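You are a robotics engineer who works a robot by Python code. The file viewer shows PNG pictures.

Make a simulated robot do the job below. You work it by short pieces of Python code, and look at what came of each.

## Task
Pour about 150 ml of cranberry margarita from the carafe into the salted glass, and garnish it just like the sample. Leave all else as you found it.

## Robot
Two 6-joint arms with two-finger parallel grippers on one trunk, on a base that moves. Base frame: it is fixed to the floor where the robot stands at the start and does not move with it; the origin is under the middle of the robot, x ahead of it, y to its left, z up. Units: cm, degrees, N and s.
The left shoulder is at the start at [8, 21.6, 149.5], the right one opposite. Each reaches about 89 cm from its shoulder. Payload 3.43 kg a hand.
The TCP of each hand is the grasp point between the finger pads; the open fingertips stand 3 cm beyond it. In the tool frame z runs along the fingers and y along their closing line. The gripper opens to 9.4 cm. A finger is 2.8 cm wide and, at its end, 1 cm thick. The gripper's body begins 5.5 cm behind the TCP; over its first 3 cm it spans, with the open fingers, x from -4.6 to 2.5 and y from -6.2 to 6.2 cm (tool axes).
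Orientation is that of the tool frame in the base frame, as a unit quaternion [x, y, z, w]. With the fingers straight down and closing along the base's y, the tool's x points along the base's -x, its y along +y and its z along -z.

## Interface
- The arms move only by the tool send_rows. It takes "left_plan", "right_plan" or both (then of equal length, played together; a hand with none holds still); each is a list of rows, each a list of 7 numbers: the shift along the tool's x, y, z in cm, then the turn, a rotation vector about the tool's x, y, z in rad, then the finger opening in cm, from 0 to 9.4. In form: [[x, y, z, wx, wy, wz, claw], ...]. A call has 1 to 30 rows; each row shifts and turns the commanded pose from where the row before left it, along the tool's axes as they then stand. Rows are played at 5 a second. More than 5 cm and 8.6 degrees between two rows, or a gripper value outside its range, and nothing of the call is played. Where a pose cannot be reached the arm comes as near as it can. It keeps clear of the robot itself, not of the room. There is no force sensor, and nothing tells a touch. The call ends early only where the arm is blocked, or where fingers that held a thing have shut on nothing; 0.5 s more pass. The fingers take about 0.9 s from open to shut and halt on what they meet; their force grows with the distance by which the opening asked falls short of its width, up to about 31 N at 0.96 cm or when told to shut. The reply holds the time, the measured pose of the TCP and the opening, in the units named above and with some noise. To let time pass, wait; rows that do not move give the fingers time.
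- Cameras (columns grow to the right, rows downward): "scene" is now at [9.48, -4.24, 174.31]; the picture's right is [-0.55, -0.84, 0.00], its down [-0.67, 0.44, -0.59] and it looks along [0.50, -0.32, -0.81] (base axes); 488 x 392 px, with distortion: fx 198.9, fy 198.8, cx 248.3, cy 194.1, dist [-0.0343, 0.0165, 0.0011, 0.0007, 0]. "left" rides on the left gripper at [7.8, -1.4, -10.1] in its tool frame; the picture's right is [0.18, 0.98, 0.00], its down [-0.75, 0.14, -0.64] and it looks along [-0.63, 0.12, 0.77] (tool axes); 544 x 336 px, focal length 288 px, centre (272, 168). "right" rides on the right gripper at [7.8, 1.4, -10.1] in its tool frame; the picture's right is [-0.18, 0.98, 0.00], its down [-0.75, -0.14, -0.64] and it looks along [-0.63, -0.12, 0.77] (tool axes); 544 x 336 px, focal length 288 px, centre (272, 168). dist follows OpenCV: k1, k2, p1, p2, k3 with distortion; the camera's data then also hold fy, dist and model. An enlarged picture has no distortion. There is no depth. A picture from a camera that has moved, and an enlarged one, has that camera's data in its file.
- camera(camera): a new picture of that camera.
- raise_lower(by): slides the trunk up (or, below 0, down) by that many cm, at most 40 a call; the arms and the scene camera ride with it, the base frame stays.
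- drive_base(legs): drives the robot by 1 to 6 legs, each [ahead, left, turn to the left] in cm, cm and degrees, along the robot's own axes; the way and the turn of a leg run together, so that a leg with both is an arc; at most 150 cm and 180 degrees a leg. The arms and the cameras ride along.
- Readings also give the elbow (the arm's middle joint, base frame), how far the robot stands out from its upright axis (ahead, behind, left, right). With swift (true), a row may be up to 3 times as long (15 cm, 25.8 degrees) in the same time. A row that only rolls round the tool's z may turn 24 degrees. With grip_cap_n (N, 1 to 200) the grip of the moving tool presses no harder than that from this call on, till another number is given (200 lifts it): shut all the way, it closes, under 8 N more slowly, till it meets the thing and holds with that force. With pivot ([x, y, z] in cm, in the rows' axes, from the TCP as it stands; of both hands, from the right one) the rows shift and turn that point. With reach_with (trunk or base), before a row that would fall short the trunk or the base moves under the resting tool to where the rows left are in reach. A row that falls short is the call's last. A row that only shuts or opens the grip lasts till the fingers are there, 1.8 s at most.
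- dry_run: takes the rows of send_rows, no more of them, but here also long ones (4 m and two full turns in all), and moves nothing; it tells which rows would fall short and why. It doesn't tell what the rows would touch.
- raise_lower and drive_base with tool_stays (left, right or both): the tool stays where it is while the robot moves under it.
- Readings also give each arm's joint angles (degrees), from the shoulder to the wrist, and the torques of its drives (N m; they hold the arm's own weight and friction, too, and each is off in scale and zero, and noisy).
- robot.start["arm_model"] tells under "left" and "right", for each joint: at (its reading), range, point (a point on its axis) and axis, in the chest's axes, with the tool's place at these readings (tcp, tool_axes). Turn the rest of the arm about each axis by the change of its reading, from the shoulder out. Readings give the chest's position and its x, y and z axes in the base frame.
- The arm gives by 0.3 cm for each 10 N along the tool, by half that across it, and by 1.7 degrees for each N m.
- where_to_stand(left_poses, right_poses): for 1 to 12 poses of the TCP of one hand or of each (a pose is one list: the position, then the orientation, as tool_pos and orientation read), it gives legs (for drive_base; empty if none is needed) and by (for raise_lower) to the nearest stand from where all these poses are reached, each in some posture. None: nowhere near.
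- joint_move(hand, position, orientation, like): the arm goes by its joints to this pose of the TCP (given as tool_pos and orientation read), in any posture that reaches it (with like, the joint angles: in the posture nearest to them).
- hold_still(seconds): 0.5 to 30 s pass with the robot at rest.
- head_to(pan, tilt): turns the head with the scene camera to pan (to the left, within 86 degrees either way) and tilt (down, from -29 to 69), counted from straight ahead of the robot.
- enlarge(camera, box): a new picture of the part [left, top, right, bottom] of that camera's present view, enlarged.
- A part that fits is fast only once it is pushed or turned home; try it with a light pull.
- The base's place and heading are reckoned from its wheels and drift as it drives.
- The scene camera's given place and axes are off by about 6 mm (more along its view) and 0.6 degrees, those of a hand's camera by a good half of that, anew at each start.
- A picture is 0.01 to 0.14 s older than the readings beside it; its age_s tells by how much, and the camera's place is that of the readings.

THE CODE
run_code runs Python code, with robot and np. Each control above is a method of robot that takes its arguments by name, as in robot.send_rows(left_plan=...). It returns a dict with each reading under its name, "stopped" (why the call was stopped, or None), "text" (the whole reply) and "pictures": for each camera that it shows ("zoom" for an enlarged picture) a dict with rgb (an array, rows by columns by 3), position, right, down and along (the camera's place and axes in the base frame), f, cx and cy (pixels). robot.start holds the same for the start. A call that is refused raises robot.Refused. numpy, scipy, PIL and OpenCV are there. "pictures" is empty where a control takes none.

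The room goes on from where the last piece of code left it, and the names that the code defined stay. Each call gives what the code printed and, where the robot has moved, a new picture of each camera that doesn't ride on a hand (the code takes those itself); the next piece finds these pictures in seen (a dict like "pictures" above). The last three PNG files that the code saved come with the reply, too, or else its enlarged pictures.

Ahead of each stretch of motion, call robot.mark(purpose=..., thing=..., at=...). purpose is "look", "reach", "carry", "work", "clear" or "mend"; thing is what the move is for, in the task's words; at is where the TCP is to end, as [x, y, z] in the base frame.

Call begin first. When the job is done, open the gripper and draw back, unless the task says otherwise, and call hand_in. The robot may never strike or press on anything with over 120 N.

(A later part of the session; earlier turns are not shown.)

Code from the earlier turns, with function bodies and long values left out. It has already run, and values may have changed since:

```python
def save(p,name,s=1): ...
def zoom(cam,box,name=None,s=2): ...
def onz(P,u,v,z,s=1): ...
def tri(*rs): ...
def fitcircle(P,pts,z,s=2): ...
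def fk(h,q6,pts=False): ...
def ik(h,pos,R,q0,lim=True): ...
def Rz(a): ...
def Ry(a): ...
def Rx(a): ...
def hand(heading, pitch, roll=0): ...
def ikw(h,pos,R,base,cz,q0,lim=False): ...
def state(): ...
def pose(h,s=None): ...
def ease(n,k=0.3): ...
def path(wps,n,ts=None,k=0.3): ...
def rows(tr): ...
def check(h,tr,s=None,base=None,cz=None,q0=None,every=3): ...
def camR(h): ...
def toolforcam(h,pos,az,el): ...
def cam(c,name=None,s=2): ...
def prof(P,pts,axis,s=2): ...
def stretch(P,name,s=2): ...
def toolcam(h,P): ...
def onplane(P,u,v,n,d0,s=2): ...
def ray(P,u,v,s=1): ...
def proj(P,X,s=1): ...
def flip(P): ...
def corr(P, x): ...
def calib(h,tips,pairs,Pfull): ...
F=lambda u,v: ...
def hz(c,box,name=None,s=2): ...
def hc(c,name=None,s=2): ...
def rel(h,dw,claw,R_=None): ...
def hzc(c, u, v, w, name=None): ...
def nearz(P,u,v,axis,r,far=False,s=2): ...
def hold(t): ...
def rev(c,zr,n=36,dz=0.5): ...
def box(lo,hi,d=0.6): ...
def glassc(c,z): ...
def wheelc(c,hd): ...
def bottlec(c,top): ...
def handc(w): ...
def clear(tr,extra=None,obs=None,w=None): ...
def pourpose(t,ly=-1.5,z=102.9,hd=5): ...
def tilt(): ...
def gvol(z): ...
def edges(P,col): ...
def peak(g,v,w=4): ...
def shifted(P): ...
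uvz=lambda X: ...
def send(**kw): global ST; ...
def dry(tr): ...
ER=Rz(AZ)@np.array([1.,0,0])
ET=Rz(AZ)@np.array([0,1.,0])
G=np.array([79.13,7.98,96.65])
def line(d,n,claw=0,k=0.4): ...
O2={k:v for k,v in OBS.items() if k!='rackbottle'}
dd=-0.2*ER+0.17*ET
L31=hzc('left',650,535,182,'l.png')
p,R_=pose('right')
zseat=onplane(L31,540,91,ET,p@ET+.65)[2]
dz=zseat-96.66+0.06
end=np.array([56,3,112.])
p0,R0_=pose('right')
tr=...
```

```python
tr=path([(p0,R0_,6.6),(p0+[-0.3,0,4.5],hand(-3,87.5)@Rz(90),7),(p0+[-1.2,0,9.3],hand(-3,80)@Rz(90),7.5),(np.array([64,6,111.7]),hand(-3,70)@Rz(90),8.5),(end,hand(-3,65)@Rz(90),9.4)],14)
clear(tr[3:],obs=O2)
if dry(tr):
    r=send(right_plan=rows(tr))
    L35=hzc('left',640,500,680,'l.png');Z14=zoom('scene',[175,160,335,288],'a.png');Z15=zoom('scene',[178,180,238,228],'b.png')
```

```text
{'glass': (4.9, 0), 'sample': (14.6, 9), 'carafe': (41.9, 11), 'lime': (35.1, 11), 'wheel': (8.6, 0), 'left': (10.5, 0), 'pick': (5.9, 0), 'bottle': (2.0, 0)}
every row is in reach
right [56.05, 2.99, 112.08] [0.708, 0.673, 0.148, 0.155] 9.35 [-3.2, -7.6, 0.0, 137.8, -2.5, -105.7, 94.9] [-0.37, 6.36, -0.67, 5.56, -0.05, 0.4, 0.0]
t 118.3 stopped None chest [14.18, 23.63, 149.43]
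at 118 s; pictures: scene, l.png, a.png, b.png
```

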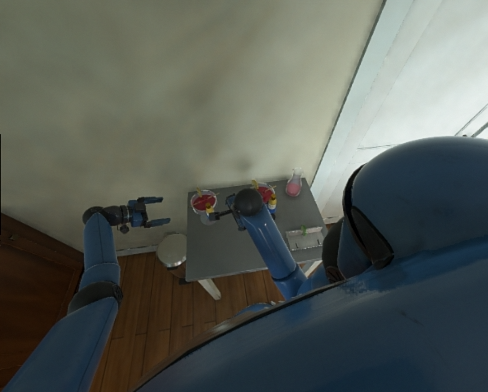

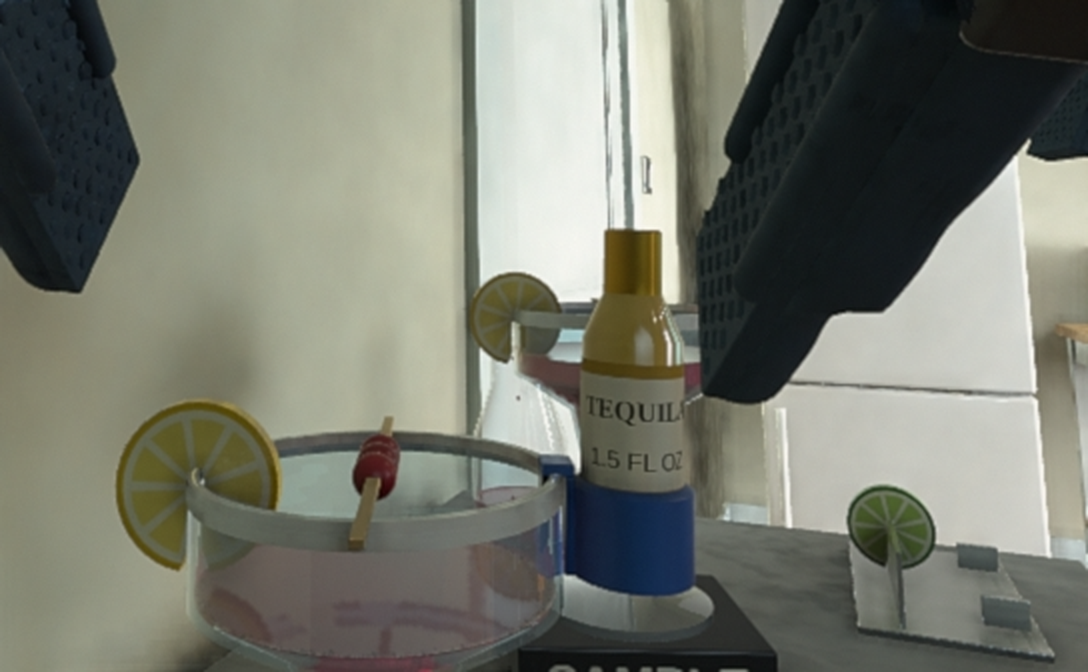

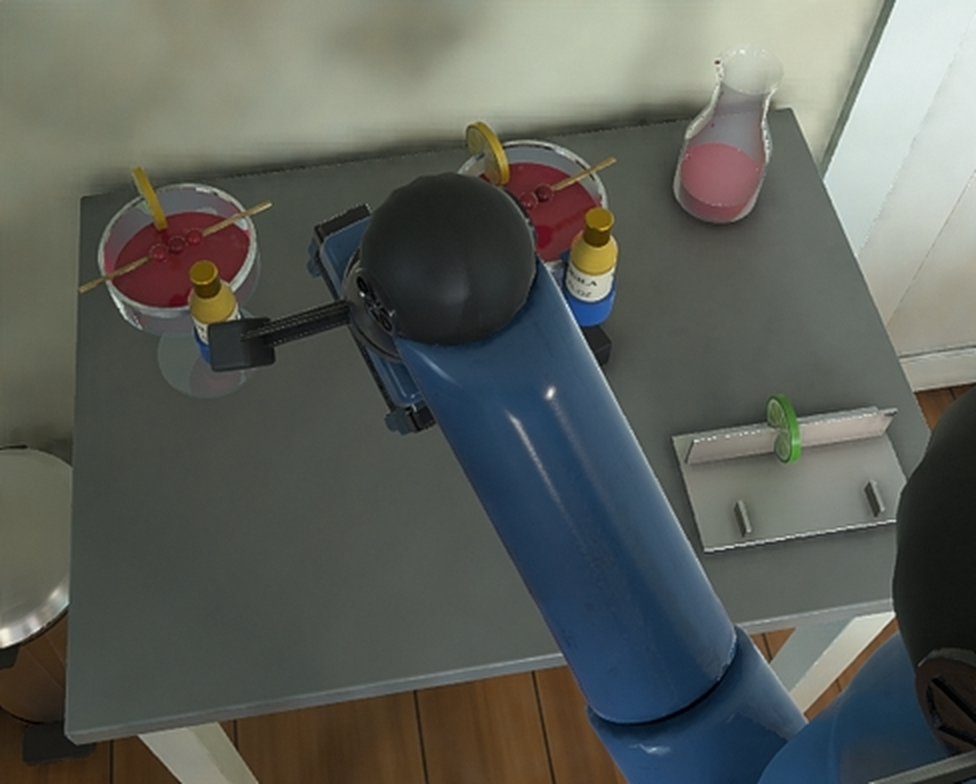

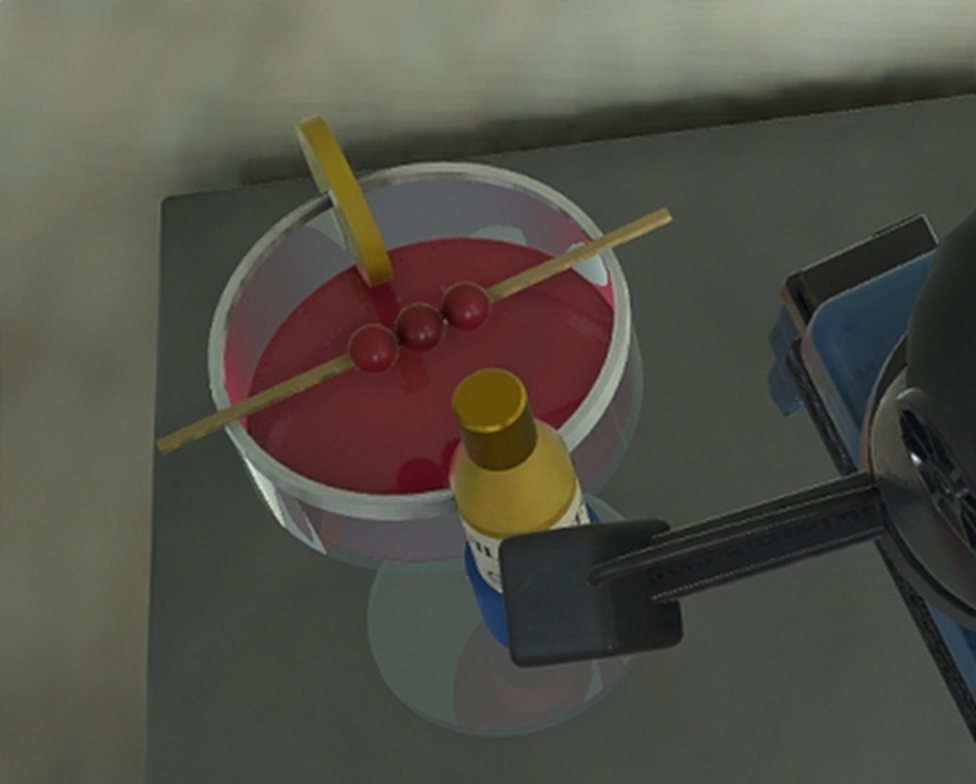

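Request:
hand_in()

```text
Handed in.
```

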